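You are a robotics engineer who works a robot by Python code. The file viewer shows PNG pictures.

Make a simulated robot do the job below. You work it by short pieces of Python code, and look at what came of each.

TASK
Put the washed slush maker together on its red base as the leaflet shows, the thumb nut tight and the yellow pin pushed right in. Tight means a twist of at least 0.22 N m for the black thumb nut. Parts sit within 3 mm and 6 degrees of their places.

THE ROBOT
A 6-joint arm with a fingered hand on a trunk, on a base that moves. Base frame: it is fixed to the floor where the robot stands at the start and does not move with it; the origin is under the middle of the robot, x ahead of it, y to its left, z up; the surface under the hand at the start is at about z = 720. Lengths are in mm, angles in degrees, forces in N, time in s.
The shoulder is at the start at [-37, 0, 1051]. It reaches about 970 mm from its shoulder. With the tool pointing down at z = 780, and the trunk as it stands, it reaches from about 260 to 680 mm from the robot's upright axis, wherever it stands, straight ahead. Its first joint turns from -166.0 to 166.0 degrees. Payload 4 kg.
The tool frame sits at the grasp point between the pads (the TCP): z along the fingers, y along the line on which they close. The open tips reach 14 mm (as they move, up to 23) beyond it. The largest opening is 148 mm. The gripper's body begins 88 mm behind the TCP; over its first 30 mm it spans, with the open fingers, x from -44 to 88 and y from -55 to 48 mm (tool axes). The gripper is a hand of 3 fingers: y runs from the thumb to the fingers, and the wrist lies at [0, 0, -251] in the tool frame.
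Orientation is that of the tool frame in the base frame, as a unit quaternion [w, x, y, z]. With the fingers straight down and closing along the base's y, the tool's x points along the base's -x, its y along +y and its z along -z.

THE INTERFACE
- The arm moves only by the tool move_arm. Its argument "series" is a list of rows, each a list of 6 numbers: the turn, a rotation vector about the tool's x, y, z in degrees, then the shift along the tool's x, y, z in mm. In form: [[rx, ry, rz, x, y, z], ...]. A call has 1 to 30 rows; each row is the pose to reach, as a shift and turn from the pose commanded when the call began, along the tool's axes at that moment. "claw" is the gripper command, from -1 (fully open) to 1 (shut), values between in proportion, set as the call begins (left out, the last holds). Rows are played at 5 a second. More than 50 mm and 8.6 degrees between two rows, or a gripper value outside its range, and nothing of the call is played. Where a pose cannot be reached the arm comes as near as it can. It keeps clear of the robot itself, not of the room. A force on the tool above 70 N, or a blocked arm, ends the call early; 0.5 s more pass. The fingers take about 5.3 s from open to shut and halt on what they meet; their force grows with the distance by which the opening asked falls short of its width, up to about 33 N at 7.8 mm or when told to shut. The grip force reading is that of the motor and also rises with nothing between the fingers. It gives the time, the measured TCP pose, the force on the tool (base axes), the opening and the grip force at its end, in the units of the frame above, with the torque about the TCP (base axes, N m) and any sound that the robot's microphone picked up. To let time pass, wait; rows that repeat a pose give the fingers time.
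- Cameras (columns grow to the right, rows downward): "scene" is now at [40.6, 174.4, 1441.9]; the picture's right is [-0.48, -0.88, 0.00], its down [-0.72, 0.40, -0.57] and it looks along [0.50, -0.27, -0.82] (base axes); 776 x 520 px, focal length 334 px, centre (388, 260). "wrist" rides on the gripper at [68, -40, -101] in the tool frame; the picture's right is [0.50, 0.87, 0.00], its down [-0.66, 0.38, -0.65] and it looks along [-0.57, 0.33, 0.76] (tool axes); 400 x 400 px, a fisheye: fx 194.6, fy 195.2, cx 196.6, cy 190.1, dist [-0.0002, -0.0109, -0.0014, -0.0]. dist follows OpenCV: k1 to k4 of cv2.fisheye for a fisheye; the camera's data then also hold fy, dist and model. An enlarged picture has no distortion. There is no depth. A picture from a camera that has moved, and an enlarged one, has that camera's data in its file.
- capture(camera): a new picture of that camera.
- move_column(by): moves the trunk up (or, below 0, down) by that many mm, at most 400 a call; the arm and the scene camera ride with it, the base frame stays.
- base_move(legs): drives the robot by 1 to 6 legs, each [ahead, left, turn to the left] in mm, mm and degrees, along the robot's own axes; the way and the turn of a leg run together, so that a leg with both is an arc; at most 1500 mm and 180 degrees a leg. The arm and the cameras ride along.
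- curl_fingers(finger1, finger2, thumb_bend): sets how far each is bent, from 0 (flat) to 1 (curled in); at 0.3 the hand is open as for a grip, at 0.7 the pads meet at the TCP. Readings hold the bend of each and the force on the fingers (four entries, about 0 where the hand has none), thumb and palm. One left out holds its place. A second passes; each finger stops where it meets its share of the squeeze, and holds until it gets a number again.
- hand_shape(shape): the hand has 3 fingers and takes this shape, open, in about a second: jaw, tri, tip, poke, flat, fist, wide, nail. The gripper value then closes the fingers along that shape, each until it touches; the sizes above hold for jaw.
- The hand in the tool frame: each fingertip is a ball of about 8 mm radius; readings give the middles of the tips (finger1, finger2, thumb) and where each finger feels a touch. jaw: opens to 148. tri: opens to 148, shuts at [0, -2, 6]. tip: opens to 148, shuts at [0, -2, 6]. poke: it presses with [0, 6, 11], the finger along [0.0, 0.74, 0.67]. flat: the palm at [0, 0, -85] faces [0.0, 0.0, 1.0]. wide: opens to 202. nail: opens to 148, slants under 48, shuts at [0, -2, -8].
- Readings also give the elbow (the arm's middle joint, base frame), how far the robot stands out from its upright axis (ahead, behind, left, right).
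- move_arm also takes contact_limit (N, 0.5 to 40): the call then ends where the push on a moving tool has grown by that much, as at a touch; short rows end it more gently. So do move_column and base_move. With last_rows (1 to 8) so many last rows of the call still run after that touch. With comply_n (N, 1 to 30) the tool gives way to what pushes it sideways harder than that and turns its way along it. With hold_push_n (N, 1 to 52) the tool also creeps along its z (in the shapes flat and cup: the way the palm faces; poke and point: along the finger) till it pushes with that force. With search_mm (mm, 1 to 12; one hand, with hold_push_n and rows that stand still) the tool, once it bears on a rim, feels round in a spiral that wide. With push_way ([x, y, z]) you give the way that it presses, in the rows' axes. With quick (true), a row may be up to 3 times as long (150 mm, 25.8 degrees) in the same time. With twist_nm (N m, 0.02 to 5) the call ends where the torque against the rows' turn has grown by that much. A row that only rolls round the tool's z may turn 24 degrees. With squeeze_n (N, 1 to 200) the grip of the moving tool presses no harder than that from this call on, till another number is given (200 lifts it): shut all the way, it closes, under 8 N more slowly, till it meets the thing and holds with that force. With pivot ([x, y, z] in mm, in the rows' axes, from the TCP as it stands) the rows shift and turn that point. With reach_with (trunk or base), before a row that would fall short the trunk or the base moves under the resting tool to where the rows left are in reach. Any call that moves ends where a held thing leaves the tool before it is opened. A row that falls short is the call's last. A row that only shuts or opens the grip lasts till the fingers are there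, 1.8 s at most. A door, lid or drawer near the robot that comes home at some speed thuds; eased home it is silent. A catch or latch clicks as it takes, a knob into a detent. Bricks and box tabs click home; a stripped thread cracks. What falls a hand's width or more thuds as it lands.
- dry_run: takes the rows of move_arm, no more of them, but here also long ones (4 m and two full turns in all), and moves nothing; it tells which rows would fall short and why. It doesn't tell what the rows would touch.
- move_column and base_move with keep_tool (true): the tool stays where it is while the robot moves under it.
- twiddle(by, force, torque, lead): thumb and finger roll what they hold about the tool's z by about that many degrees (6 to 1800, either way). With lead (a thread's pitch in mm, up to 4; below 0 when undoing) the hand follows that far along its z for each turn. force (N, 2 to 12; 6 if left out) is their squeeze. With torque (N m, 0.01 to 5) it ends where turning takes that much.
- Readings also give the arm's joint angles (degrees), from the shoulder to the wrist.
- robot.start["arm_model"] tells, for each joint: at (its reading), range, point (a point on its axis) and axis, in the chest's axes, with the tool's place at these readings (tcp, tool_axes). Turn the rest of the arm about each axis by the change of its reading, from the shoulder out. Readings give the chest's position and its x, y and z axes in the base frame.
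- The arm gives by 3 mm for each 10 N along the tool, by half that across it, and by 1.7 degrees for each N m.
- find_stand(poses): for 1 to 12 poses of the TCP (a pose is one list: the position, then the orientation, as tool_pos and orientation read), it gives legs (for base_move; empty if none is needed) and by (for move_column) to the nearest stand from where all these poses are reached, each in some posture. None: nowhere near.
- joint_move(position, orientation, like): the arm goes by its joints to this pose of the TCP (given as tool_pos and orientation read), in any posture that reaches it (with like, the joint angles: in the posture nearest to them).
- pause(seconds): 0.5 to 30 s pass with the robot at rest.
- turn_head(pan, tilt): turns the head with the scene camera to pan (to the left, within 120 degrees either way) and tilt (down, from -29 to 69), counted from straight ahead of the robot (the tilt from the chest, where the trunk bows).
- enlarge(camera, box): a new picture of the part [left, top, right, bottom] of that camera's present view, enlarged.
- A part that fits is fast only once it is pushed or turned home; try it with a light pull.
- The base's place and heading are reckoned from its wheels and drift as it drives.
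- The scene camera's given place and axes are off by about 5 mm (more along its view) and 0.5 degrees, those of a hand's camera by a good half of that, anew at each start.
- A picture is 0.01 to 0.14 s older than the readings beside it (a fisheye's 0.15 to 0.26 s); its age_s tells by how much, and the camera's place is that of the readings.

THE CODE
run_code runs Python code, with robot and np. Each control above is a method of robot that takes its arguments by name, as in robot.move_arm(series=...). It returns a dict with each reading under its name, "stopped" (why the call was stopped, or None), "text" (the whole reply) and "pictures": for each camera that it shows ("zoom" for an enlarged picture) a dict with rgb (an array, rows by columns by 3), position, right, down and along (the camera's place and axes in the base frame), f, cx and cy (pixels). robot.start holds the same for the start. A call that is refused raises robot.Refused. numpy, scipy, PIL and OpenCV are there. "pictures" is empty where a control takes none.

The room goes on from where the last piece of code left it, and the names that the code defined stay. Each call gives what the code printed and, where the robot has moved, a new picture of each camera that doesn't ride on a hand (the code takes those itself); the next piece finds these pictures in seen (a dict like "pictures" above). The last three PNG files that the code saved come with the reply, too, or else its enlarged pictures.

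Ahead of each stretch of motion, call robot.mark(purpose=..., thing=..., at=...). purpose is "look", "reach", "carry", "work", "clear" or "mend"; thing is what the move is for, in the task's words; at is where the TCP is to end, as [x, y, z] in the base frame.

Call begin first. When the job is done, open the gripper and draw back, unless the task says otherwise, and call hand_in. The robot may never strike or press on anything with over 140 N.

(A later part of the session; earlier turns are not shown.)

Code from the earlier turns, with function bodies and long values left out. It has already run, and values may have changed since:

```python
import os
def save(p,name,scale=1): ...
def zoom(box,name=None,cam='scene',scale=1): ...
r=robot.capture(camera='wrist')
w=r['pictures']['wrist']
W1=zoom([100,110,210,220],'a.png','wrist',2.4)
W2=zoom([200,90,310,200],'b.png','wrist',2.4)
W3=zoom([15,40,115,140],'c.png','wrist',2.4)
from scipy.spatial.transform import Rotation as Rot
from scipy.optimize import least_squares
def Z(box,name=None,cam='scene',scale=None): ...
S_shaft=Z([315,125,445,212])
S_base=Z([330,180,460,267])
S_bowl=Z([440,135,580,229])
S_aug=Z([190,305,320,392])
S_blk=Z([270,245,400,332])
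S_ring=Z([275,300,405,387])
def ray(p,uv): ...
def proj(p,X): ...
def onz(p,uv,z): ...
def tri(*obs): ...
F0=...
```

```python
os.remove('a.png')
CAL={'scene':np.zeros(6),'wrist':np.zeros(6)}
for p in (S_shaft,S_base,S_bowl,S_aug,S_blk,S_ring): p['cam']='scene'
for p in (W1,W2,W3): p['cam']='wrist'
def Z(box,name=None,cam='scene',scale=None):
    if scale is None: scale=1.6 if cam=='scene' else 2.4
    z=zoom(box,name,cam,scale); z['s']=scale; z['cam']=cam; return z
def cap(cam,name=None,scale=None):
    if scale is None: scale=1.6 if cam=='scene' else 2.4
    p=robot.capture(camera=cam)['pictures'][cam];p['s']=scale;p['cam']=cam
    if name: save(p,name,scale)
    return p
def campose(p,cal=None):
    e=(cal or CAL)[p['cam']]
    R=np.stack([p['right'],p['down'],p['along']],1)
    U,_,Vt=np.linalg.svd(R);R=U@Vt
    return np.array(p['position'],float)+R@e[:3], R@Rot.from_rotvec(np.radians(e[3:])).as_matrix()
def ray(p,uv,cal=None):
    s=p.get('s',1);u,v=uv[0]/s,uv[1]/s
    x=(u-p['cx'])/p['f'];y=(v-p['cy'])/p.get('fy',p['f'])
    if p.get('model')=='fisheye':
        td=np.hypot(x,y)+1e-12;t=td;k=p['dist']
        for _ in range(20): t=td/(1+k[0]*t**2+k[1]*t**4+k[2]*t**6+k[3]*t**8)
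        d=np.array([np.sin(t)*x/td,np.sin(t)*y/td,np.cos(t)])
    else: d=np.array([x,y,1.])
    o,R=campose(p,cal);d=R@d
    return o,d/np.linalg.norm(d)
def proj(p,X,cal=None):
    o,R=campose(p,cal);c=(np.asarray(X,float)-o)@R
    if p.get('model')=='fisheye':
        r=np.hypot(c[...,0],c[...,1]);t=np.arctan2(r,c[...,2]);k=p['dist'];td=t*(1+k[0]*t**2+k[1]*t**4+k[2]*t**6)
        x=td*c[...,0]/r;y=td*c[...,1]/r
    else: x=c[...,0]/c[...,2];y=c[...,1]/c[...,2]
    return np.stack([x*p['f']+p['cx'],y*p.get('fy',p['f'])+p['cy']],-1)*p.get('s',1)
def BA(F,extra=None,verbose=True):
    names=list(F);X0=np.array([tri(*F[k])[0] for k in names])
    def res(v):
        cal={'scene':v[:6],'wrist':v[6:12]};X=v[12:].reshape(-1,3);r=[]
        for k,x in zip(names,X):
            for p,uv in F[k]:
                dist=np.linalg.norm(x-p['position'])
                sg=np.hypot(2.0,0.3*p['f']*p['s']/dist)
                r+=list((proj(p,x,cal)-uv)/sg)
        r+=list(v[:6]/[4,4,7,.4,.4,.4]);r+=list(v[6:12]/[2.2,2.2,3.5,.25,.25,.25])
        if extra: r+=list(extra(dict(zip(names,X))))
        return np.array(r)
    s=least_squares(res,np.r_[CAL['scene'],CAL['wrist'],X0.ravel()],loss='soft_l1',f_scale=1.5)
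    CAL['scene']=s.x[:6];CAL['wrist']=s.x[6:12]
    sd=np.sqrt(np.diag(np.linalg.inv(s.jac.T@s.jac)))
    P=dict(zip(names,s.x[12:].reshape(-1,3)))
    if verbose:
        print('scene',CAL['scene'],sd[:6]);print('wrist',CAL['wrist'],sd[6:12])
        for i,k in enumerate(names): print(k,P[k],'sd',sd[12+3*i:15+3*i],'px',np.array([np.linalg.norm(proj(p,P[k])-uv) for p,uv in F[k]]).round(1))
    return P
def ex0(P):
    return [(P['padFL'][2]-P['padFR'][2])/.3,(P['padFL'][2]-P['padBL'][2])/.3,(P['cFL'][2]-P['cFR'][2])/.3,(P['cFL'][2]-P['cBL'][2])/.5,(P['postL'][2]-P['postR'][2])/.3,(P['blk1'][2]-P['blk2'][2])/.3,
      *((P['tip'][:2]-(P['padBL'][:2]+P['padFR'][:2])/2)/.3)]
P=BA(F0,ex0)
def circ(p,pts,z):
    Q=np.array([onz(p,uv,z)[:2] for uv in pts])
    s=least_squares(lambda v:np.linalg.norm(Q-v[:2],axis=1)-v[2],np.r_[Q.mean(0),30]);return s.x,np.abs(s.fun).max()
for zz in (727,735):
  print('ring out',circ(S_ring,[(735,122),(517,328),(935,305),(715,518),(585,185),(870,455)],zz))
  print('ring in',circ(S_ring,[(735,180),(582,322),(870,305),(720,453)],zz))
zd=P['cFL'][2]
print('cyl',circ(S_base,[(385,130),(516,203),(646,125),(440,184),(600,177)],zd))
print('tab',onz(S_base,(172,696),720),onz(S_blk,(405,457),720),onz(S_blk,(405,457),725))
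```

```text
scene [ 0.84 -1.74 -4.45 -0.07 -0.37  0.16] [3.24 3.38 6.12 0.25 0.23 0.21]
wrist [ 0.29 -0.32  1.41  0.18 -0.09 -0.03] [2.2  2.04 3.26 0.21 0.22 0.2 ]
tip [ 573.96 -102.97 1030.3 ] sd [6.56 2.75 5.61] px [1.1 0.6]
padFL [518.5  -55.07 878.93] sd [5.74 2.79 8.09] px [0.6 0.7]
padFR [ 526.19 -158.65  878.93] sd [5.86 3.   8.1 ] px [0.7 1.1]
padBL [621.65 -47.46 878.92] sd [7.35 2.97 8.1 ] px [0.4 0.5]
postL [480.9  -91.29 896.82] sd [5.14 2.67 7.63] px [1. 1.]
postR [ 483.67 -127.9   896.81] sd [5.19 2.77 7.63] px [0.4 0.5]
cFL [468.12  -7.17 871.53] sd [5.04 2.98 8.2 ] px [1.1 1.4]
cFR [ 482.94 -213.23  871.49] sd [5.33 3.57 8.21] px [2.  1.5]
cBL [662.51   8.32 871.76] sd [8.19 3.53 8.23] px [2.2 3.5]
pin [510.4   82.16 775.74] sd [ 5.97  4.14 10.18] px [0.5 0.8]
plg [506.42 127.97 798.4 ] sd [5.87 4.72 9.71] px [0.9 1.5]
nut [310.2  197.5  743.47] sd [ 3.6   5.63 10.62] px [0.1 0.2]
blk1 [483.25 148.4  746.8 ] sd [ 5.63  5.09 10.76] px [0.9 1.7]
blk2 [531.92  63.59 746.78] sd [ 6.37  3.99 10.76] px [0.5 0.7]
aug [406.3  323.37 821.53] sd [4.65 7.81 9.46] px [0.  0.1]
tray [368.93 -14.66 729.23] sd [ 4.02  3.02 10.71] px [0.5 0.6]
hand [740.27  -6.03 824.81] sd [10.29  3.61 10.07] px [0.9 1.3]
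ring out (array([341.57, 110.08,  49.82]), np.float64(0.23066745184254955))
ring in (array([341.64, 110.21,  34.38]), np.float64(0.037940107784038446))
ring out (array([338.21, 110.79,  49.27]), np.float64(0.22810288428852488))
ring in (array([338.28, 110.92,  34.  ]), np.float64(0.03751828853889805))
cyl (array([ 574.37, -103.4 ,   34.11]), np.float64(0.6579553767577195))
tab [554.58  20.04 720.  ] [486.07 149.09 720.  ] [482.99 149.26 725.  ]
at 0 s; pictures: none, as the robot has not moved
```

```python
def Rdown(yaw):  # tool pointing down, turned by yaw about base z from the start orientation
    return Rot.from_euler('z',yaw,degrees=True).as_matrix()@np.diag([-1.,1,-1])
def quat(R):
    q=Rot.from_matrix(R).as_quat();return [q[3],q[0],q[1],q[2]]
def qmat(q): return Rot.from_quat([q[1],q[2],q[3],q[0]]).as_matrix()
rimS=[(705,62),(1071,300),(850,449),(470,205),(540,99),(950,135),(620,392),(1000,410)]
rimW=[(282,565),(340,494),(570,850),(350,715),(450,803),(643,790)]
for zz in (870,880,890,900):
    print(zz,circ(S_bowl,rimS,zz),circ(W3,rimW,zz))
print('bottom',circ(S_bowl,[(350,670),(420,762),(520,815),(720,831),(820,780)],720))
print('collar',circ(S_bowl,[(480,640),(620,736),(600,562),(722,660)],720))
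print('tube',circ(S_bowl,[(207,650),(262,682),(225,673),(300,672)],720))
print('lidknob',onz(S_shaft,(1085,330),755))
for nm,pos,R in [('ring',(339,110,742),Rdown(0)),('ringup',(574,-103,1070),Rdown(0)),('bowl',(440,-410,870),Rdown(0)),('bowlup',(574,-103,1215),Rdown(0)),('aug',(406,323,820),Rdown(0)),('nut',(310,197,745),Rdown(0)),('handle',(740,-6,820),Rdown(0)),('handleup',(740,-6,1000),Rdown(0)),('lid',(660,-290,760),Rdown(0)),('pin',(490,-160,975),np.array([[0,0,1],[1,0,0],[0,1,0.]]).T)]:
    r=robot.find_stand(poses=[list(pos)+quat(R)]);print(nm,r['text'])
```

```text
870 (array([ 486.55, -480.21,   86.26]), np.float64(1.6129458506724177)) (array([ 480.13, -473.84,   88.63]), np.float64(1.9004171275530979))
880 (array([ 478.79, -468.86,   84.77]), np.float64(1.5849701291094362)) (array([ 474.93, -465.77,   86.5 ]), np.float64(1.8548791438069685))
890 (array([ 471.03, -457.51,   83.27]), np.float64(1.5569944085774097)) (array([ 469.74, -457.71,   84.38]), np.float64(1.8093411599605673))
900 (array([ 463.27, -446.16,   81.77]), np.float64(1.5290186868704012)) (array([ 464.55, -449.65,   82.26]), np.float64(1.7638031737303805))
bottom (array([ 475.87, -462.2 ,   85.18]), np.float64(0.4981300235424726))
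collar (array([ 473.91, -462.21,   39.8 ]), np.float64(0.15040608499027286))
tube (array([ 530.35, -362.96,   17.6 ]), np.float64(0.49468717110310934))
lidknob [ 738.38 -351.    755.  ]
ring legs: []
by: 0.0
ringup legs: [[75.0, 0.0, 0.0]]
by: 100.0
bowl legs: [[75.0, 0.0, 0.0]]
by: 0.0
bowlup legs: [[150.0, 0.0, 0.0]]
by: 100.0
aug legs: []
by: 0.0
nut legs: []
by: 0.0
handle legs: [[225.0, 0.0, 0.0]]
by: 100.0
handleup legs: [[225.0, 0.0, 0.0]]
by: 100.0
lid legs: [[150.0, -150.0, 0.0]]
by: 0.0
pin legs: [[75.0, -75.0, 0.0]]
by: 0.0
at 0 s; pictures: scene
```

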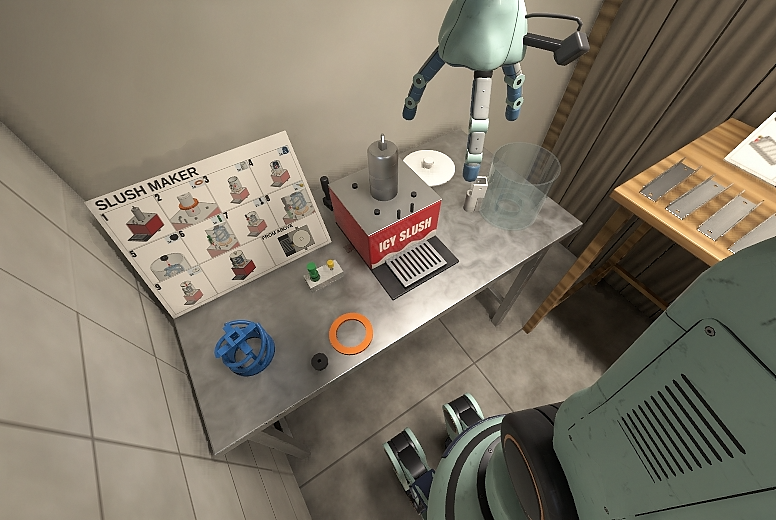

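```python
S0=cap('scene','a.png')
for nm,uv in dict(fl=(214,456),fr=(582,225),bl=(172,320)).items(): print(nm,onz(S0,np.array(uv)*1.6,720))
for nm,uv in dict(legR=(497,323),legL=(303,456),woodleg=(527,332)).items(): print(nm,onz(S0,np.array(uv)*1.6,0))
for nm,uv in dict(w1=(397,435),w2=(457,398)).items(): print(nm,onz(S0,np.array(uv)*1.6,100))
Z([330,300,620,520],'b.png')
Z([170,0,350,130],'c.png','wrist')
PS={'ring':((339,110,742),Rdown(0)),'ringup':((574,-103,1070),Rdown(0)),'bowl':((475,-462,870),Rdown(0)),'bowlup':((574,-103,1200),Rdown(0)),'aug':((406,323,820),Rdown(0)),'nut':((310,197,745),Rdown(0)),'handle':((740,-6,820),Rdown(0)),'handleup':((740,-6,1000),Rdown(0)),'lid':((738,-351,760),Rdown(0)),'plg':((506,128,800),Rdown(0))}
for ks in (['ring','ringup'],['ring','ringup','bowl','bowlup'],['ringup','bowl','bowlup'],['bowlup','aug'],['nut','ringup'],['ring','ringup','bowl','bowlup','aug','nut','plg'],['handle','plg','ringup']):
    r=robot.find_stand(poses=[list(PS[k][0])+quat(PS[k][1]) for k in ks]);print(ks,r['text'])
```

```text
fl [246.63 441.14 720.  ]
fr [ 320.42 -602.65  720.  ]
bl [578.43 467.3  720.  ]
legR [ 361.99 -569.71    0.  ]
legL [290.77 411.79   0.  ]
woodleg [ 260.96 -661.06    0.  ]
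w1 [172.07  75.05 100.  ]
w2 [ 171.31 -187.52  100.  ]
['ring', 'ringup'] legs: [[75.0, 0.0, 0.0]]
by: 100.0
['ring', 'ringup', 'bowl', 'bowlup'] legs: [[150.0, 0.0, 0.0]]
by: 100.0
['ringup', 'bowl', 'bowlup'] legs: [[150.0, 0.0, 0.0]]
by: 100.0
['bowlup', 'aug'] legs: [[150.0, 0.0, 0.0]]
by: 100.0
['nut', 'ringup'] legs: [[75.0, 0.0, 0.0]]
by: 100.0
['ring', 'ringup', 'bowl', 'bowlup', 'aug', 'nut', 'plg'] legs: [[75.0, -75.0, 0.0]]
by: 100.0
['handle', 'plg', 'ringup'] legs: [[225.0, 0.0, 0.0]]
by: 100.0
at 0 s; pictures: scene, a.png, b.png, c.png
```

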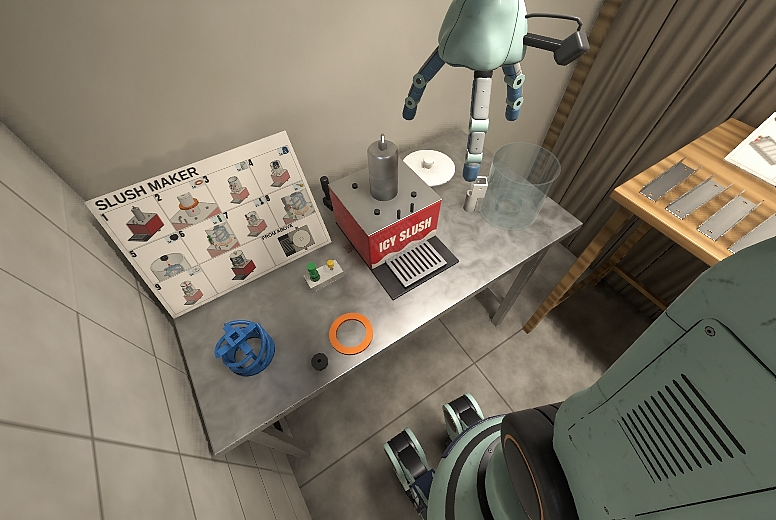

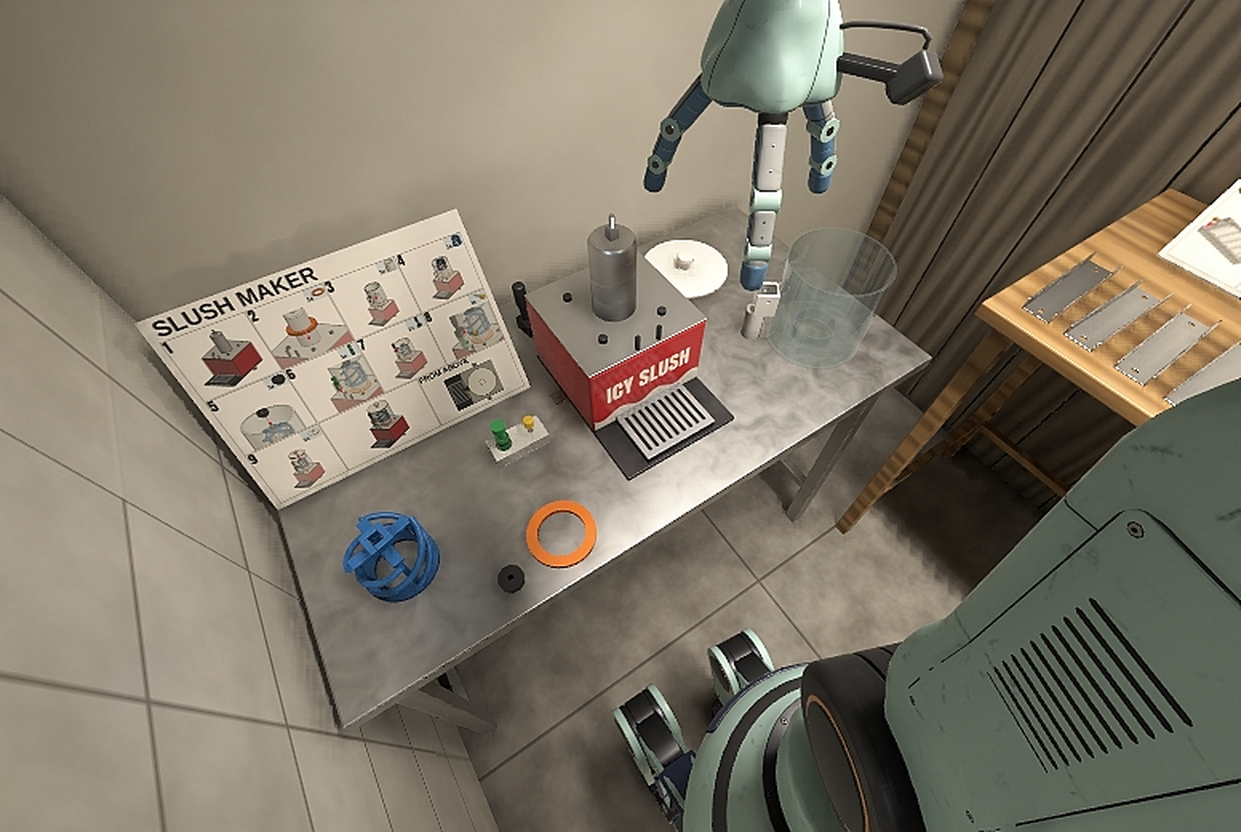

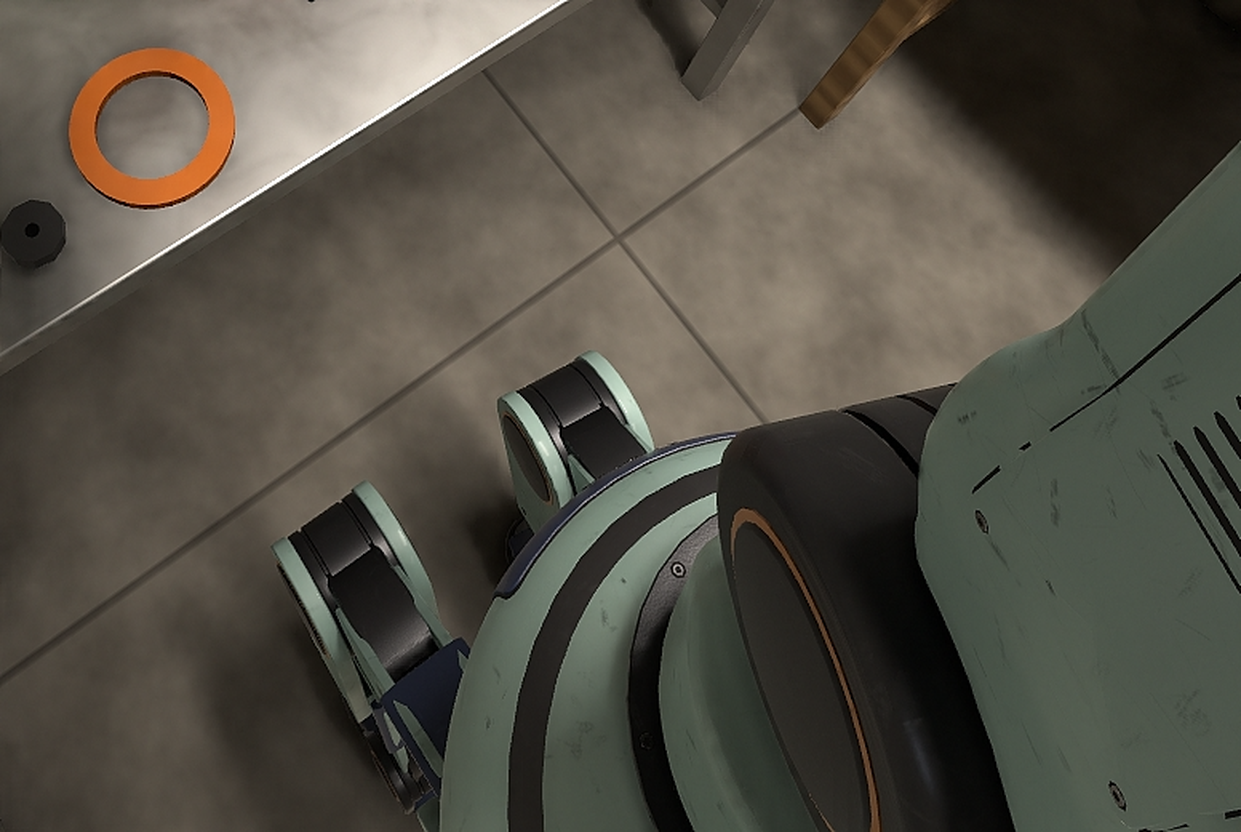

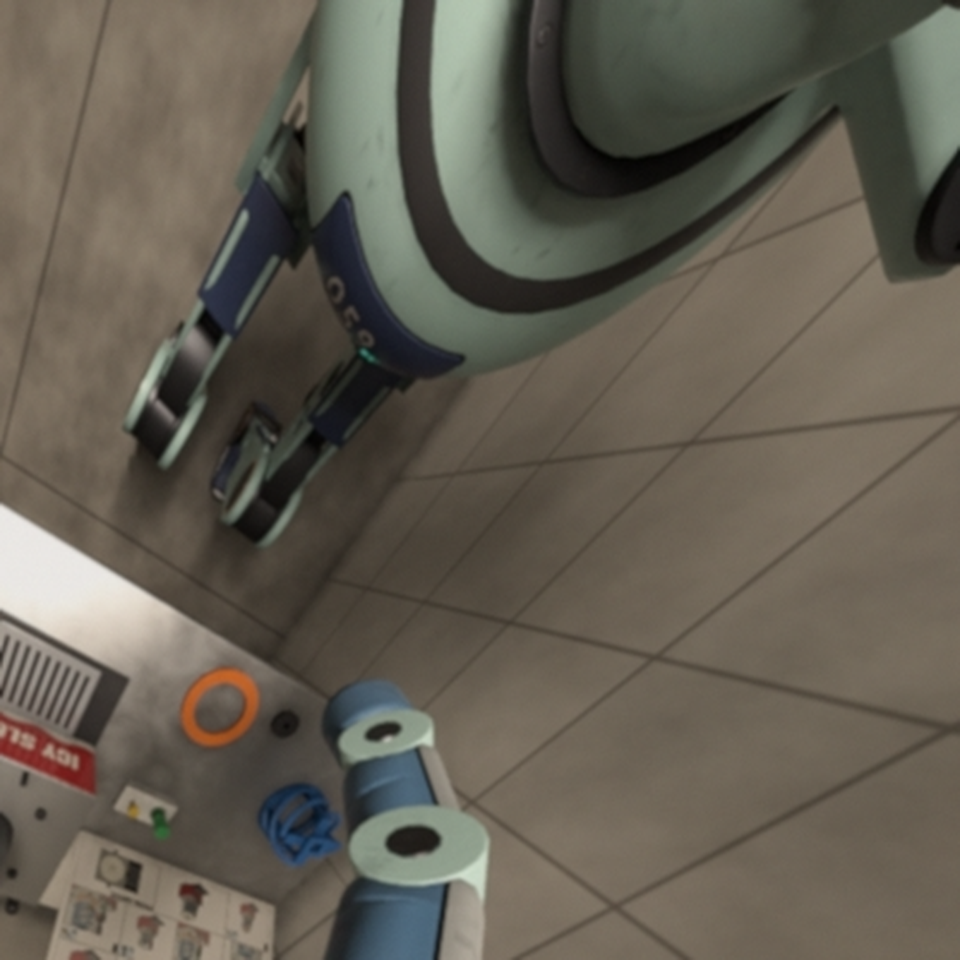

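```python
AM=robot.start['arm_model']
ST=dict(robot.start)
def fk(q,chest=None,pts=False):
    R=np.eye(3);t=np.zeros(3);PP=[]
    for i in range(7):
        a=np.array(AM['axis'][i]);p=np.array(AM['point'][i]);PP.append(R@p+t)
        if not a.any(): continue
        Ri=Rot.from_rotvec(a/np.linalg.norm(a)*np.radians(q[i]-AM['at'][i])).as_matrix()
        t=t+R@(p-Ri@p);R=R@Ri
    cp,cR=chest if chest is not None else getchest()
    pos=cR@(R@np.array(AM['tcp'])+t)+cp;Rt=cR@R@np.array(AM['tool_axes']).T
    if pts: return pos,Rt,np.array(PP)@cR.T+cp
    return pos,Rt
def getchest(): return np.array(ST['chest position']),np.array(ST['chest axes']).T
IDX=[0,1,3,4,5,6];RG=np.array(AM['range'])[IDX]
def ik(pos,R,q0=None,chest=None):
    q0=np.array(ST['joint angles'] if q0 is None else q0,float)
    def f(v):
        q=np.zeros(7);q[IDX]=v;p,Rt=fk(q,chest)
        return np.r_[p-pos,300*Rot.from_matrix(Rt@R.T).as_rotvec()]
    s=least_squares(f,np.clip(q0[IDX],RG[:,0]+.01,RG[:,1]-.01),bounds=(RG[:,0],RG[:,1]),max_nfev=60)
    q=np.zeros(7);q[IDX]=s.x;return q,np.linalg.norm(s.fun)
print(fk(ST['joint angles'],pts=True))
def show(r,full=False):
    ST.update({k:v for k,v in r.items() if k!='pictures'})
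    if full: print(r['text']);return
    print('t',r.get('time'),'pos',r.get('tool_pos'),'q',r.get('orientation'),'F',r.get('force'),'T',r.get('torque'),'open',r.get('opening'),'grip',r.get('grip_force'),'stop',r.get('stopped'))
    for k in r:
        if k not in robot.start: print('  ',k,':',r[k])
robot.mark(purpose='reach',thing='orange seal ring',at=[339,110,742])
r=robot.move_column(by=100);show(r,True)
```

```text
(array([ 331.33,  -97.28, 1186.08]), array([[-1., -0., -0.],
       [-0.,  1.,  0.],
       [ 0.,  0., -1.]]), array([[ -67.06,   -0.6 ,  886.53],
       [ -37.28,   -0.6 , 1051.37],
       [ -36.74,    5.8 , 1163.46],
       [   0.58,    9.01, 1425.71],
       [ 108.83,  -24.22, 1454.98],
       [ 331.45,  -97.36, 1436.79],
       [ 331.36,  -97.34, 1366.78]]))
time: 1.8
tool_pos: [330.2, -97.3, 1285.4]
orientation: [0.001, 0.0, 1.0, 0.0]
force: [-1.0, -0.5, 0.1]
torque: [-0.01, -0.03, 0.01]
opening: 148.1
grip_force: 0.0
shape: jaw
bend: [0.3, 0.3, 0.3]
finger forces: [0.1, 0.0, 0.1, 0.0, 0.1, 0.0]
fingertips: [[70.8, 41.0, 6.2], [-71.6, 40.9, 5.2], [0.0, -81.6, 6.6]]
joint angles: [17.4, -9.4, 0.0, 99.9, 1.6, 84.3, -107.5]
elbow: [-1.1, 3.9, 1529.9]
trunk travel left (down, up): [-303.0, 14.0]
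robot x, y, heading: [1.6, -1.8, 0.1]
stands out: [413.0, 260.0, 354.0, 260.0]
chest position: [-45.1, 0.9, 1158.0]
chest axes: [[0.9957, 0.0, -0.0929], [0.0, 1.0, 0.0], [0.0929, 0.0, 0.9957]]
head pan, tilt: [-28.8, 55.3]
at 2 s; pictures: scene
```

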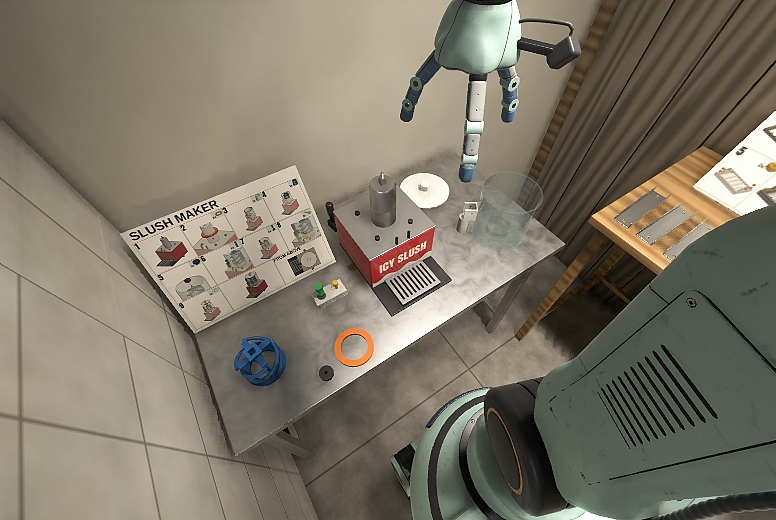

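```python
print(fk(ST['joint angles'])[0])
cp0,cR0=getchest()
def chest_at(dx,dy,th=0):
    Rz=Rot.from_euler('z',th,degrees=True).as_matrix()
    return Rz@cp0+[dx,dy,0],Rz@cR0
def ikfree(pos,ch):
    best=None
    for yaw in (0,90):
        az=-np.degrees(np.arctan2(pos[1]-ch[0][1],pos[0]-ch[0][0]))
        q,e=ik(np.array(pos,float),Rdown(yaw),[az,30,0,80,0,60,-90],ch)
        if best is None or e<best[1]: best=(q,e)
    return best
PS['pin']=((510,82,780),Rdown(0));PS['augup']=((574,-103,1160),Rdown(0))
for st in [(75,-75),(100,-100),(120,-100),(120,-60),(150,-100),(180,-100)]:
    print(st)
    for k in PS:
        q,e=ikfree(PS[k][0],chest_at(*st));print('   ',k,q.round(0),round(e,1))
```

```text
[ 329.64  -95.62 1284.73]
(75, -75)
    ring [-32.  50.   0. 130.  29.  -6. -87.] 0.0
    ringup [  3.  21.   0.  95.   0.  58. -94.] 0.0
    bowl [  43.   47.    0.   88.    6.   40. -137.] 0.0
    bowlup [  3.  16.   0.  82.   0.  77. -93.] 0.0
    aug [-48.  49.   0.  97.  -8.  30. -35.] 0.0
    nut [-46.  51.   0. 125. -82.   4.  38.] 0.0
    handle [ -6.  69.   0.  48.  -1.  58. -84.] 0.0
    handleup [ -6.  54.   0.  47.  -1.  73. -84.] 0.0
    lid [  22.   91.    0.   12.    2.   70. -112.] 17.5
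    plg [ -24.   47.    0.  105.   -6.   23. -151.] 0.0
    pin [-19.  49.   0. 106.  -5.  20. -66.] 0.0
    augup [  3.  17.   0.  87.   0.  71. -93.] 0.0
(100, -100)
    ring [-38.  51.   0. 131.  28.  -7. -80.] 0.0
    ringup [  0.  18.   0. 101.   0.  56. -91.] 0.0
    bowl [  43.   44.    0.   97.    6.   36. -138.] 0.0
    bowlup [  0.  12.   0.  88.   0.  75. -91.] 0.0
    aug [-52.  50.   0.  96.  -8.  31. -31.] 0.0
    nut [-51.  51.   0. 124. -77.   4.  37.] 0.0
    handle [  -8.   64.    0.   58.   -1.   53. -171.] 0.0
    handleup [  -8.   49.    0.   57.   -1.   68. -172.] 0.0
    lid [  21.   82.    0.   30.    2.   63. -112.] 0.0
    plg [ -28.   47.    0.  107.   -7.   22. -146.] 0.0
    pin [-23.  48.   0. 109.  -7.  18. -61.] 0.0
    augup [  0.  13.   0.  93.   0.  69. -91.] 0.0
(120, -100)
    ring [ -40.   51.    0.  134. -158.    9.   18.] 0.0
    ringup [  0.  15.   0. 105.   0.  54. -91.] 0.0
    bowl [  44.   42.    0.  100.    7.   34. -140.] 0.0
    bowlup [  1.   9.   0.  92.   0.  74. -91.] 0.0
    aug [-54.  49.   0.  99.  -9.  29. -28.] 0.0
    nut [ -53.   51.    0.  126. -101.    4.  -25.] 0.0
    handle [  -8.   61.    0.   65.   -1.   49. -171.] 0.0
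    handleup [ -8.  45.   0.  65.  -1.  65. -81.] 0.0
    lid [  21.   76.    0.   44.    2.   55. -113.] 0.0
    plg [ -29.   46.    0.  111.   -8.   19. -144.] 0.0
    pin [-24.  47.   0. 113.  -8.  15. -59.] 0.0
    augup [  1.  10.   0.  97.   0.  68. -91.] 0.0
(120, -60)
    ring [-34.  51.   0. 138.  13. -13. -69.] 0.0
    ringup [  6.  15.   0. 105.   1.  54. -96.] 0.0
    bowl [  47.   45.    0.   94.    6.   38. -142.] 0.0
    bowlup [  6.   9.   0.  92.   1.  74. -96.] 0.0
    aug [-51.  46.   0. 106. -10.  25. -30.] 0.0
    nut [-49.  51.   0. 132.  34.  -7. -75.] 0.0
    handle [ -5.  60.   0.  67.  -1.  48. -85.] 0.0
    handleup [ -5.  44.   0.  66.  -0.  64. -85.] 0.0
    lid [  24.   81.    0.   33.    3.   61. -116.] 0.0
    plg [-25.  44.   0. 114.  -8.  17. -58.] 0.0
    pin [-19.  46.   0. 116.  -8.  13. -64.] 0.0
    augup [  6.  10.   0.  97.   1.  68. -96.] 0.0
(150, -100)
    ring [ -44.   51.    0.  137.   17.  -13. -153.] 0.0
    ringup [  1.  11.   0. 111.   0.  52. -91.] 0.0
    bowl [  47.   40.    0.  105.    8.   31. -143.] 0.0
    bowlup [  1.   4.   0.  98.   0.  72. -91.] 0.0
    aug [ -57.   48.    0.  103.  -10.   27. -115.] 0.0
    nut [ -57.   51.    0.  129. -127.    6.    5.] 0.0
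    handle [  -9.   57.    0.   75.   -1.   43. -171.] 0.0
    handleup [ -9.  40.   0.  74.  -1.  60. -81.] 0.0
    lid [  22.   70.    0.   57.    3.   48. -114.] 0.0
    plg [-31.  44.   0. 116. -10.  16. -49.] 0.0
    pin [ -25.   46.    0.  118.  -12.   11. -143.] 0.0
    augup [  1.   6.   0. 103.   0.  66. -91.] 0.0
(180, -100)
    ring [ -48.   52.    0.  140.   14.  -16. -146.] 0.0
    ringup [  1.   7.   0. 117.   0.  50. -91.] 0.0
    bowl [  49.   39.    0.  109.    8.   29. -147.] 0.0
    bowlup [  1.  -0.   0. 104.   0.  71. -91.] 0.0
    aug [-60.  47.   0. 106. -11.  25. -20.] 0.0
    nut [ -62.   52.    0.  131. -141.    7.   23.] 0.0
    handle [  -9.   53.    0.   83.   -1.   38. -170.] 0.0
    handleup [  -9.   36.    0.   83.   -1.   56. -170.] 0.0
    lid [  23.   66.    0.   67.    3.   42. -116.] 0.0
    plg [ -33.   43.    0.  121.  -14.   12. -134.] 0.0
    pin [ -27.   45.    0.  123.  -19.    7. -134.] 0.0
    augup [  1.   1.   0. 109.   0.  65. -91.] 0.0
at 2 s; pictures: none, as the robot has not moved
```

```python
Sb=Z([370,370,590,520],'a.png')
Wb=Z([170,0,350,130],'b.png','wrist')
Sh=Z([380,20,600,190],'c.png')
S_shaft2=Z([320,165,450,252]);S_blk2=Z([275,265,405,352]);S_ring2=Z([275,315,405,402]);S_aug2=Z([200,315,330,402]);S_bowl2=Z([435,165,565,252]);S_lid2=Z([360,150,490,237])
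Wf2=cap('wrist')
W4=Z([110,100,200,190],None,'wrist');W5=Z([200,90,300,190],None,'wrist');W6=Z([30,35,115,120],None,'wrist')
```

```text
at 2 s; pictures: a.png, b.png, c.png
```

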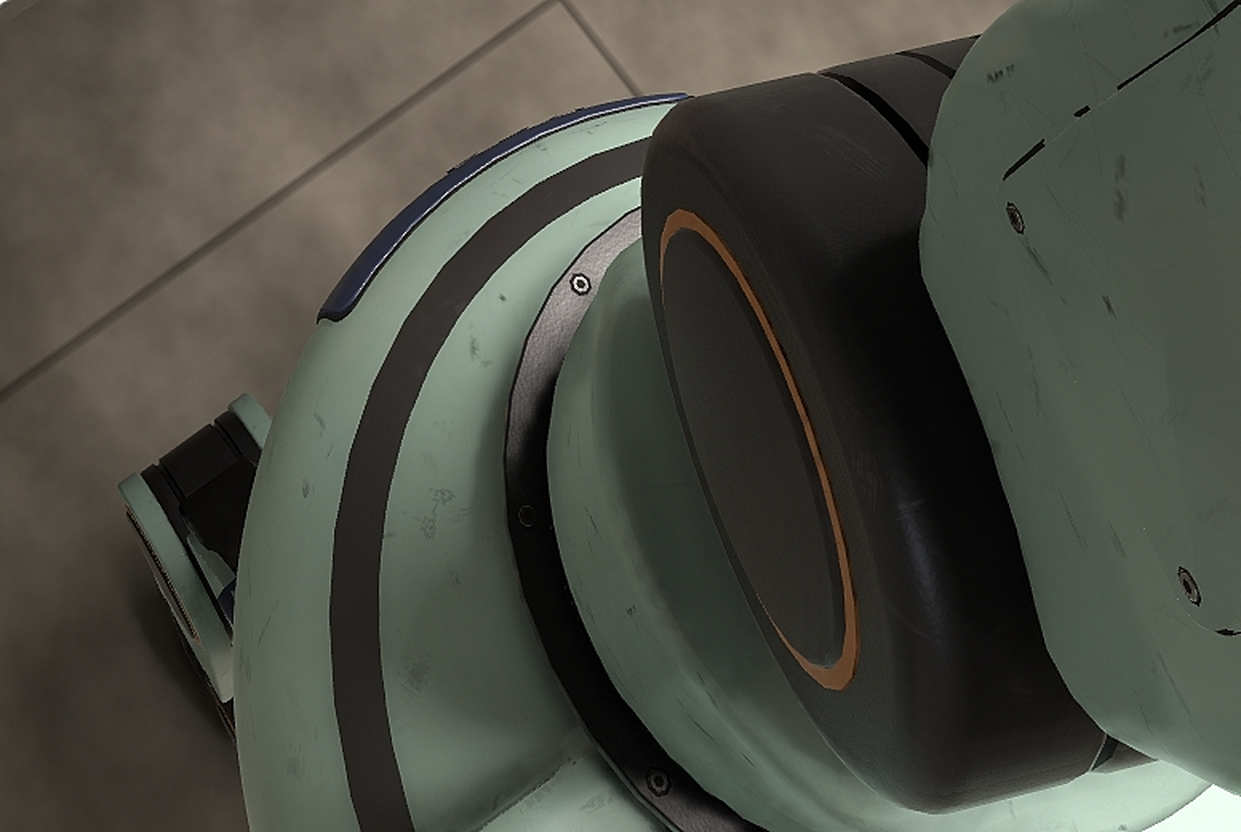

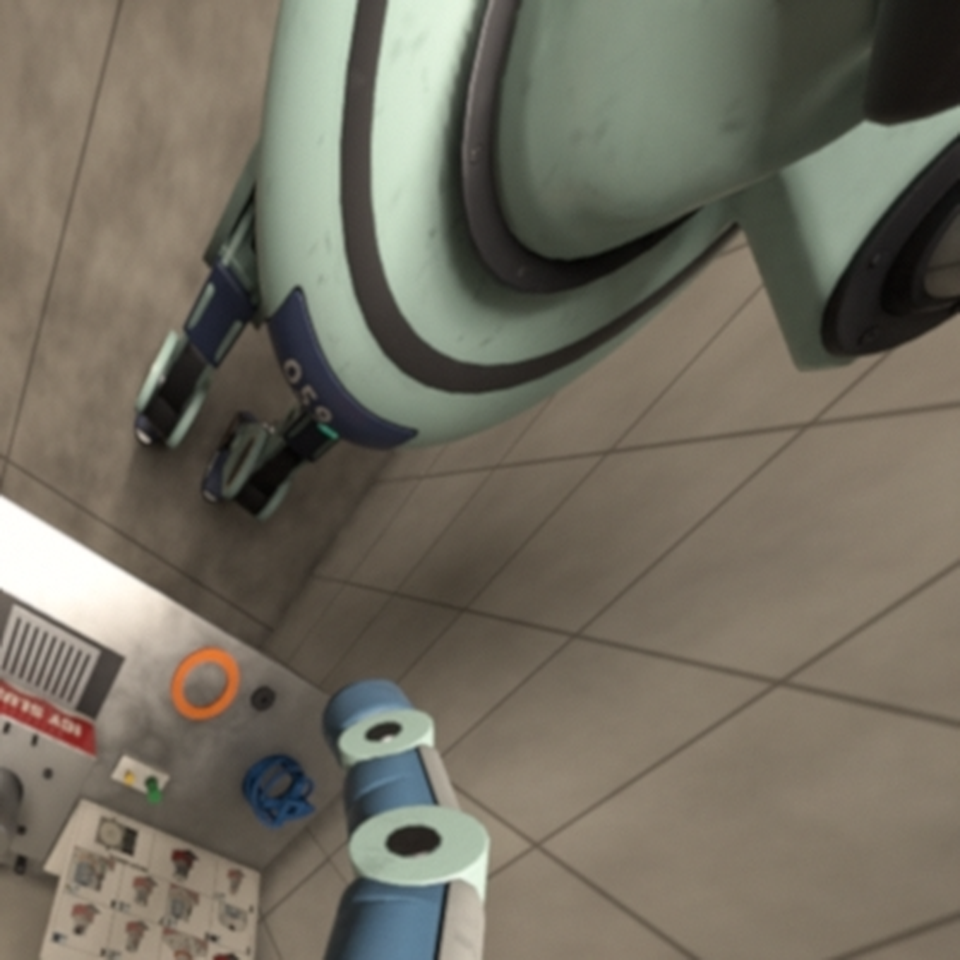

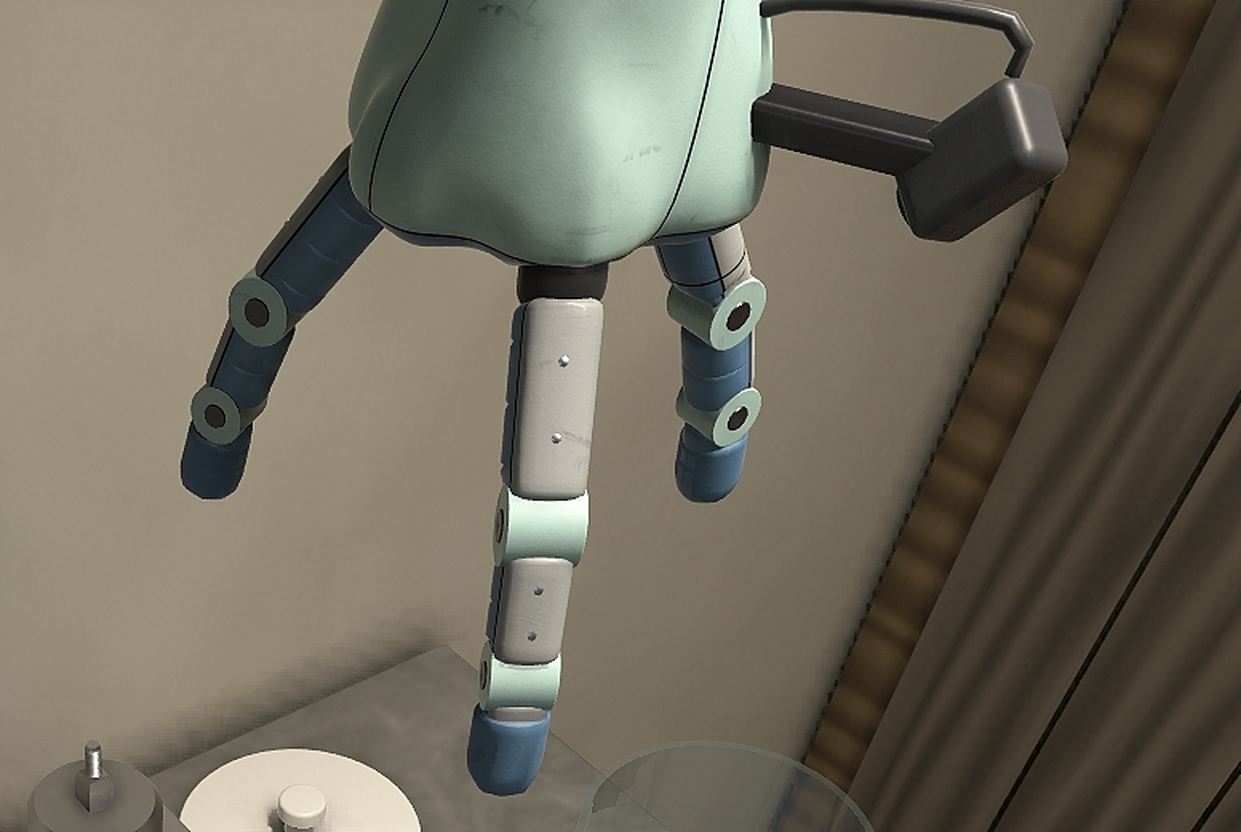

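```python
print('badge corner',tri((Sb,(333,319)),(Wb,(416,431))))
print('screw',tri((Sb,(580,285)),(Wb,(521,272))))
Wh=Z([40,90,360,330],'a.png','wrist')
save(Wf2,'b.png',2.4)
def toolpose(): return np.array(ST['tool_pos'],float),qmat(ST['orientation'])
tp,tR=toolpose()
for t in ST['fingertips']: print(proj(Sh,tp+tR@np.array(t)),proj(Wf2,tp+tR@np.array(t)))
for nm,a,b in [('thumb pip',(738,317),(141,390)),('thumb dip',(738,418),(164,293))]:
    X,e=tri((Sh,a),(Wf2,b));print(nm,(X-tp)@tR,e)
```

```text
badge corner (array([ 79.29,  69.55, 889.56]), array([2.11, 2.11]))
screw (array([ 47.42,  21.01, 986.6 ]), array([0.59, 0.59]))
[507.14 761.67] [744.81 305.1 ]
[212.09 465.71] [475.34 590.09]
[706.49 474.99] [211.04 302.95]
thumb pip [  1.96 -75.43 -38.84] [2.66 2.66]
thumb dip [  3.65 -87.81  -8.71] [3.44 3.44]
at 2 s; pictures: a.png, b.png
```

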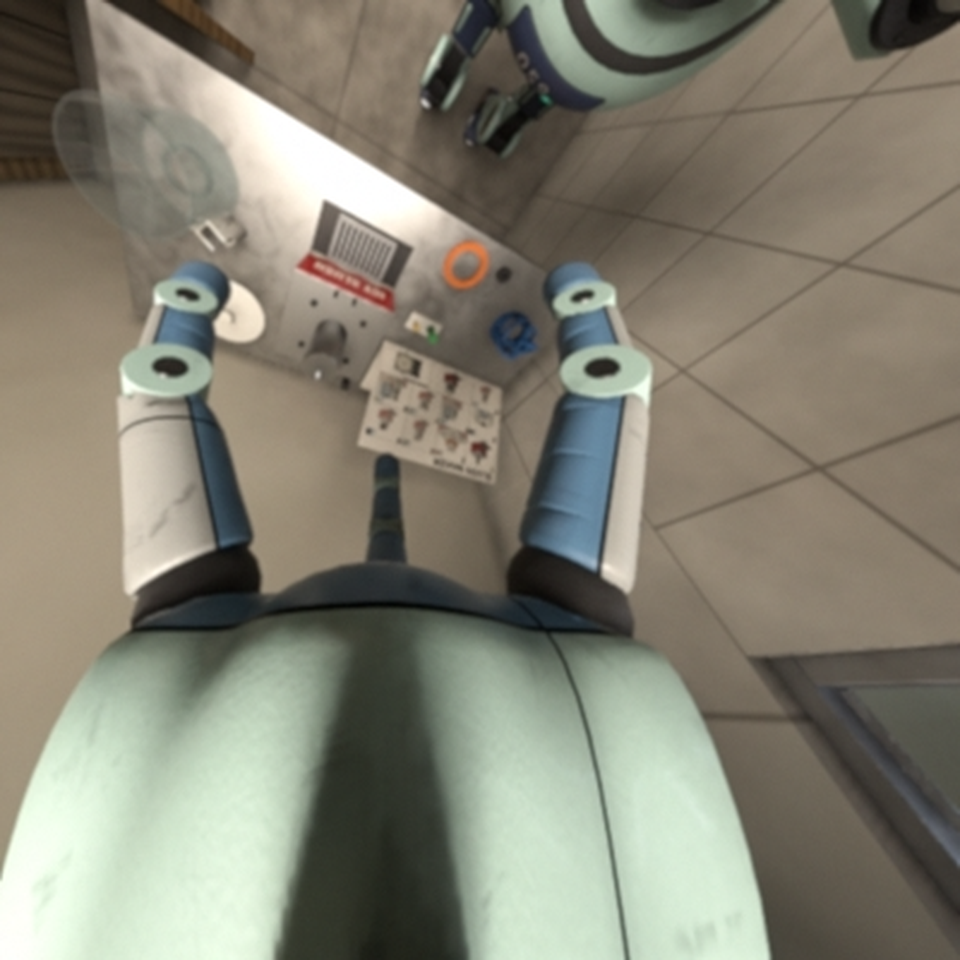

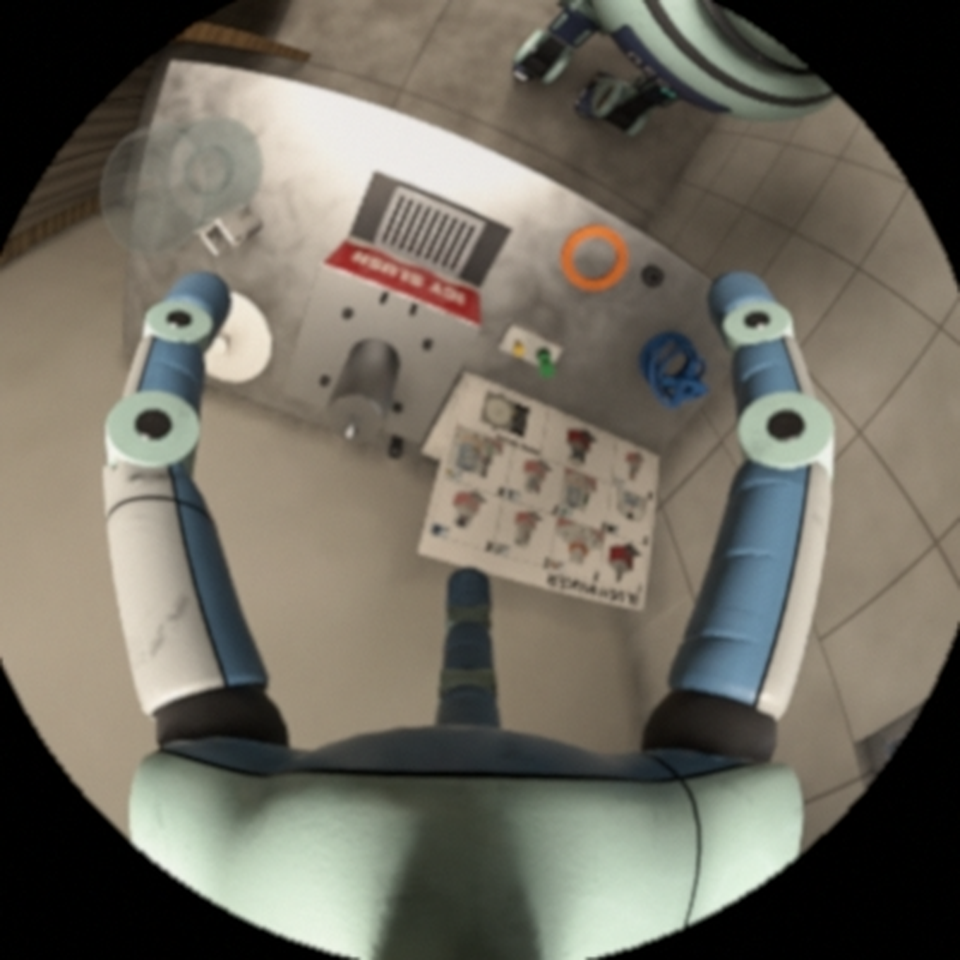

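```python
from scipy.spatial.transform import Slerp
from scipy.ndimage import gaussian_filter1d
def plan(wps,v=42,w=7.5,blend=25,start=None,acc=14,endv=0):
    """wps: list of (pos,R or None). Smooth path, returns list of (pos,R)."""
    p0,R0=start if start is not None else toolpose()
    Ps=[np.array(p0,float)];Rs=[R0]
    for p,R in wps: Ps.append(np.array(p,float));Rs.append(Rs[-1] if R is None else R)
    k=v/w;D=[];Q=[]
    for i in range(len(Ps)-1):
        ang=np.degrees(Rot.from_matrix(Rs[i].T@Rs[i+1]).magnitude())
        n=max(2,int(4*max(np.linalg.norm(Ps[i+1]-Ps[i]),k*ang)))
        t=np.arange(n)/n
        D.append(Ps[i]+t[:,None]*(Ps[i+1]-Ps[i]));Q.append(Slerp([0,1],Rot.from_matrix([Rs[i],Rs[i+1]]))(t).as_quat())
    D=np.vstack(D+[Ps[-1]]);Q=np.vstack(Q+[Rot.from_matrix(Rs[-1]).as_quat()])
    for i in range(1,len(Q)):
        if Q[i]@Q[i-1]<0: Q[i]=-Q[i]
    if blend>0 and len(wps)>1:
        m=int(16*blend)
        D=gaussian_filter1d(np.pad(D,((m,m),(0,0)),'edge'),4*blend,axis=0,mode='nearest',truncate=2.5);Q=gaussian_filter1d(np.pad(Q,((m,m),(0,0)),'edge'),4*blend,axis=0,mode='nearest',truncate=2.5)
    RR=Rot.from_quat(Q)
    ds=np.maximum(np.linalg.norm(np.diff(D,axis=0),axis=1),k*np.degrees((RR[:-1].inv()*RR[1:]).magnitude()))
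    S=np.r_[0,np.cumsum(ds)];L=S[-1]
    n=1
    while True:
        st=np.minimum(v,np.minimum(acc*np.arange(1,n+1),endv+0.75*acc*np.arange(n,0,-1)))
        if st.sum()>=L: break
        n+=1
    s=np.cumsum(st)*L/st.sum();idx=np.clip(np.searchsorted(S,s),0,len(S)-1);idx[-1]=len(S)-1
    return [(D[i],RR[int(i)].as_matrix()) for i in idx]
def torows(path,start=None):
    p0,R0=start if start is not None else toolpose()
    return [[round(float(x),3) for x in np.r_[np.degrees(Rot.from_matrix(R0.T@R).as_rotvec()),R0.T@(p-p0)]] for p,R in path]
def claw_of(op,mx=148): return float(np.clip(1-2*op/mx,-1,1))
def run(path,full=False,hold=0,**kw):
    path=list(path)+[path[-1]]*hold
    nc=int(np.ceil(len(path)/30));per=int(np.ceil(len(path)/nc));st=None
    for c in range(nc):
        seg=path[c*per:(c+1)*per]
        r=robot.move_arm(series=torows(seg,st),**kw);show(r,full);st=seg[-1]
        if r['stopped']: break
    return r
def go(wps,v=42,w=7.5,blend=25,acc=14,**kw): return run(plan(wps,v,w,blend,acc=acc),**kw)
def dry(path):
    rows=torows(path)
    if len(rows)>30: rows=[rows[int(round(i))] for i in np.linspace(0,len(rows)-1,30)]
    print(len(path),'rows:',robot.dry_run(series=rows)['text'])
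def jtrace(path,chest=None):
    q=np.array(ST['joint angles'],float)
    for p,R in path:
        q,e=ik(p,R,q,chest);print(p.round(0),q.round(0),round(e,1))
for st in [(130,-60),(145,-50)]:
  for nm,X in (('ring',(339,110,742)),('nut',(310,197,745))):
    X=np.array(X)-[st[0],st[1],0]
    pa=plan([(X+[0,0,120],Rdown(0)),(X,None)]);print(st,nm);dry(pa);jtrace(pa[::2]+pa[-1:])
```

```text
(130, -60) ring
18 rows: would fall short: row 11, 12 (row 11: joint 3 at its end (1 is at the shoulder); short by 11.0 mm and 0.0 degrees; another posture of the arm reaches the last pose; with reach_with the robot looks for a place from which the rows are in reach)
fingertips at the last pose, as now bent (base frame): [[138.0, 212.0, 737.0], [280.0, 212.0, 737.0], [209.0, 89.0, 737.0]]
[ 327.  -90. 1274.] [  17.  -10.    0.  102.    2.   83. -107.] 0.0
[ 311.  -55. 1218.] [  11.  -13.    0.  114.    1.   73. -101.] 0.0
[ 292.  -13. 1151.] [  3. -14.   0. 126.   0.  62. -93.] 0.0
[ 273.   30. 1084.] [ -6. -11.   0. 136.  -1.  49. -83.] 0.0
[ 253.   72. 1017.] [-16.  -4.   0. 143.  -2.  35. -73.] 0.0
[234. 115. 950.] [-25.   8.   0. 147.  -6.  20. -59.] 0.8
[215. 156. 882.] [-34.  22.   0. 147. -26.   7. -31.] 0.0
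[209. 170. 803.] [ -36.   39.    0.  144. -156.    8.  102.] 0.0
[209. 170. 752.] [ -36.   49.    0.  140. -164.   13.  110.] 3.0
[209. 170. 742.] [ -36.   51.    0.  139. -164.   14.  110.] 4.3
(130, -60) nut
19 rows: every row is in reach
fingertips at the last pose, as now bent (base frame): [[109.0, 299.0, 740.0], [251.0, 299.0, 740.0], [180.0, 176.0, 740.0]]
[ 327.  -89. 1275.] [  16.  -10.    0.  102.    2.   83. -106.] 0.0
[ 308.  -46. 1224.] [  9. -14.   0. 114.   1.  74. -99.] 0.0
[ 286.    6. 1163.] [ -1. -15.   0. 126.  -0.  64. -89.] 0.0
[ 264.   58. 1101.] [-12. -13.   0. 135.  -1.  53. -77.] 0.0
[ 242.  110. 1040.] [-24.  -6.   0. 141.  -3.  40. -63.] 0.0
[221. 161. 978.] [-35.   4.   0. 144.  -7.  27. -49.] 0.0
[199. 213. 917.] [-45.  17.   0. 143. -14.  16. -32.] 0.0
[181. 255. 849.] [-52.  32.   0. 139. -35.   7.  -3.] 0.0
[180. 257. 776.] [ -51.   45.    0.  135. -132.    6.   93.] 0.0
[180. 257. 745.] [ -51.   51.    0.  133. -149.    8.  110.] 0.0
[180. 257. 745.] [ -51.   51.    0.  133. -149.    8.  110.] 0.0
(145, -50) ring
18 rows: would fall short: row 10, 11, 12, 13, 14, 15, 16, 17, 18 (row 10: joint 3 at its end (1 is at the shoulder); short by 11.0 mm and 0.0 degrees; another posture of the arm reaches the last pose; with reach_with the robot looks for a place from which the rows are in reach)
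fingertips at the last pose, as now bent (base frame): [[123.0, 202.0, 737.0], [265.0, 202.0, 737.0], [194.0, 79.0, 737.0]]
[ 327.  -90. 1274.] [  17.  -10.    0.  102.    2.   83. -107.] 0.0
[ 309.  -56. 1218.] [  11.  -13.    0.  114.    1.   73. -101.] 0.0
[ 287.  -16. 1151.] [  3. -14.   0. 127.   0.  62. -94.] 0.0
[ 265.   25. 1084.] [ -5. -12.   0. 137.  -1.  49. -84.] 0.0
[ 244.   66. 1017.] [-15.  -5.   0. 145.  -2.  35. -73.] 0.0
[222. 107. 950.] [-25.   8.   0. 147.  -6.  22. -60.] 11.6
[201. 147. 882.] [-34.  23.   0. 147. -22.   8. -35.] 13.1
[194. 160. 803.] [-36.  39.   0. 146.  18. -10. -71.] 0.0
[194. 160. 752.] [-36.  50.   0. 143.  11. -17. -65.] 0.0
[194. 160. 742.] [-35.  52.   0. 142.  10. -18. -64.] 0.0
(145, -50) nut
19 rows: every row is in reach
fingertips at the last pose, as now bent (base frame): [[94.0, 289.0, 740.0], [236.0, 289.0, 740.0], [165.0, 166.0, 740.0]]
[ 326.  -89. 1275.] [  16.  -10.    0.  102.    2.   83. -107.] 0.0
[ 306.  -47. 1224.] [   9.  -14.    0.  114.    1.   74. -100.] 0.0
[ 282.    3. 1162.] [ -1. -16.   0. 126.  -0.  64. -89.] 0.0
[ 258.   54. 1101.] [-12. -14.   0. 136.  -1.  53. -77.] 0.0
[ 234.  104. 1040.] [-24.  -8.   0. 143.  -3.  40. -64.] 0.0
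[210. 154. 978.] [-35.   3.   0. 146.  -7.  26. -49.] 0.0
[185. 205. 917.] [-46.  16.   0. 146. -15.  15. -29.] 0.0
[166. 245. 849.] [-53.  31.   0. 142. -50.   6.  12.] 0.0
[165. 247. 776.] [ -52.   45.    0.  138. -147.    8.  109.] 0.0
[165. 247. 745.] [ -52.   51.    0.  135. -157.   11.  119.] 0.0
[165. 247. 745.] [ -52.   51.    0.  135. -157.   11.  119.] 0.0
at 2 s; pictures: scene
```

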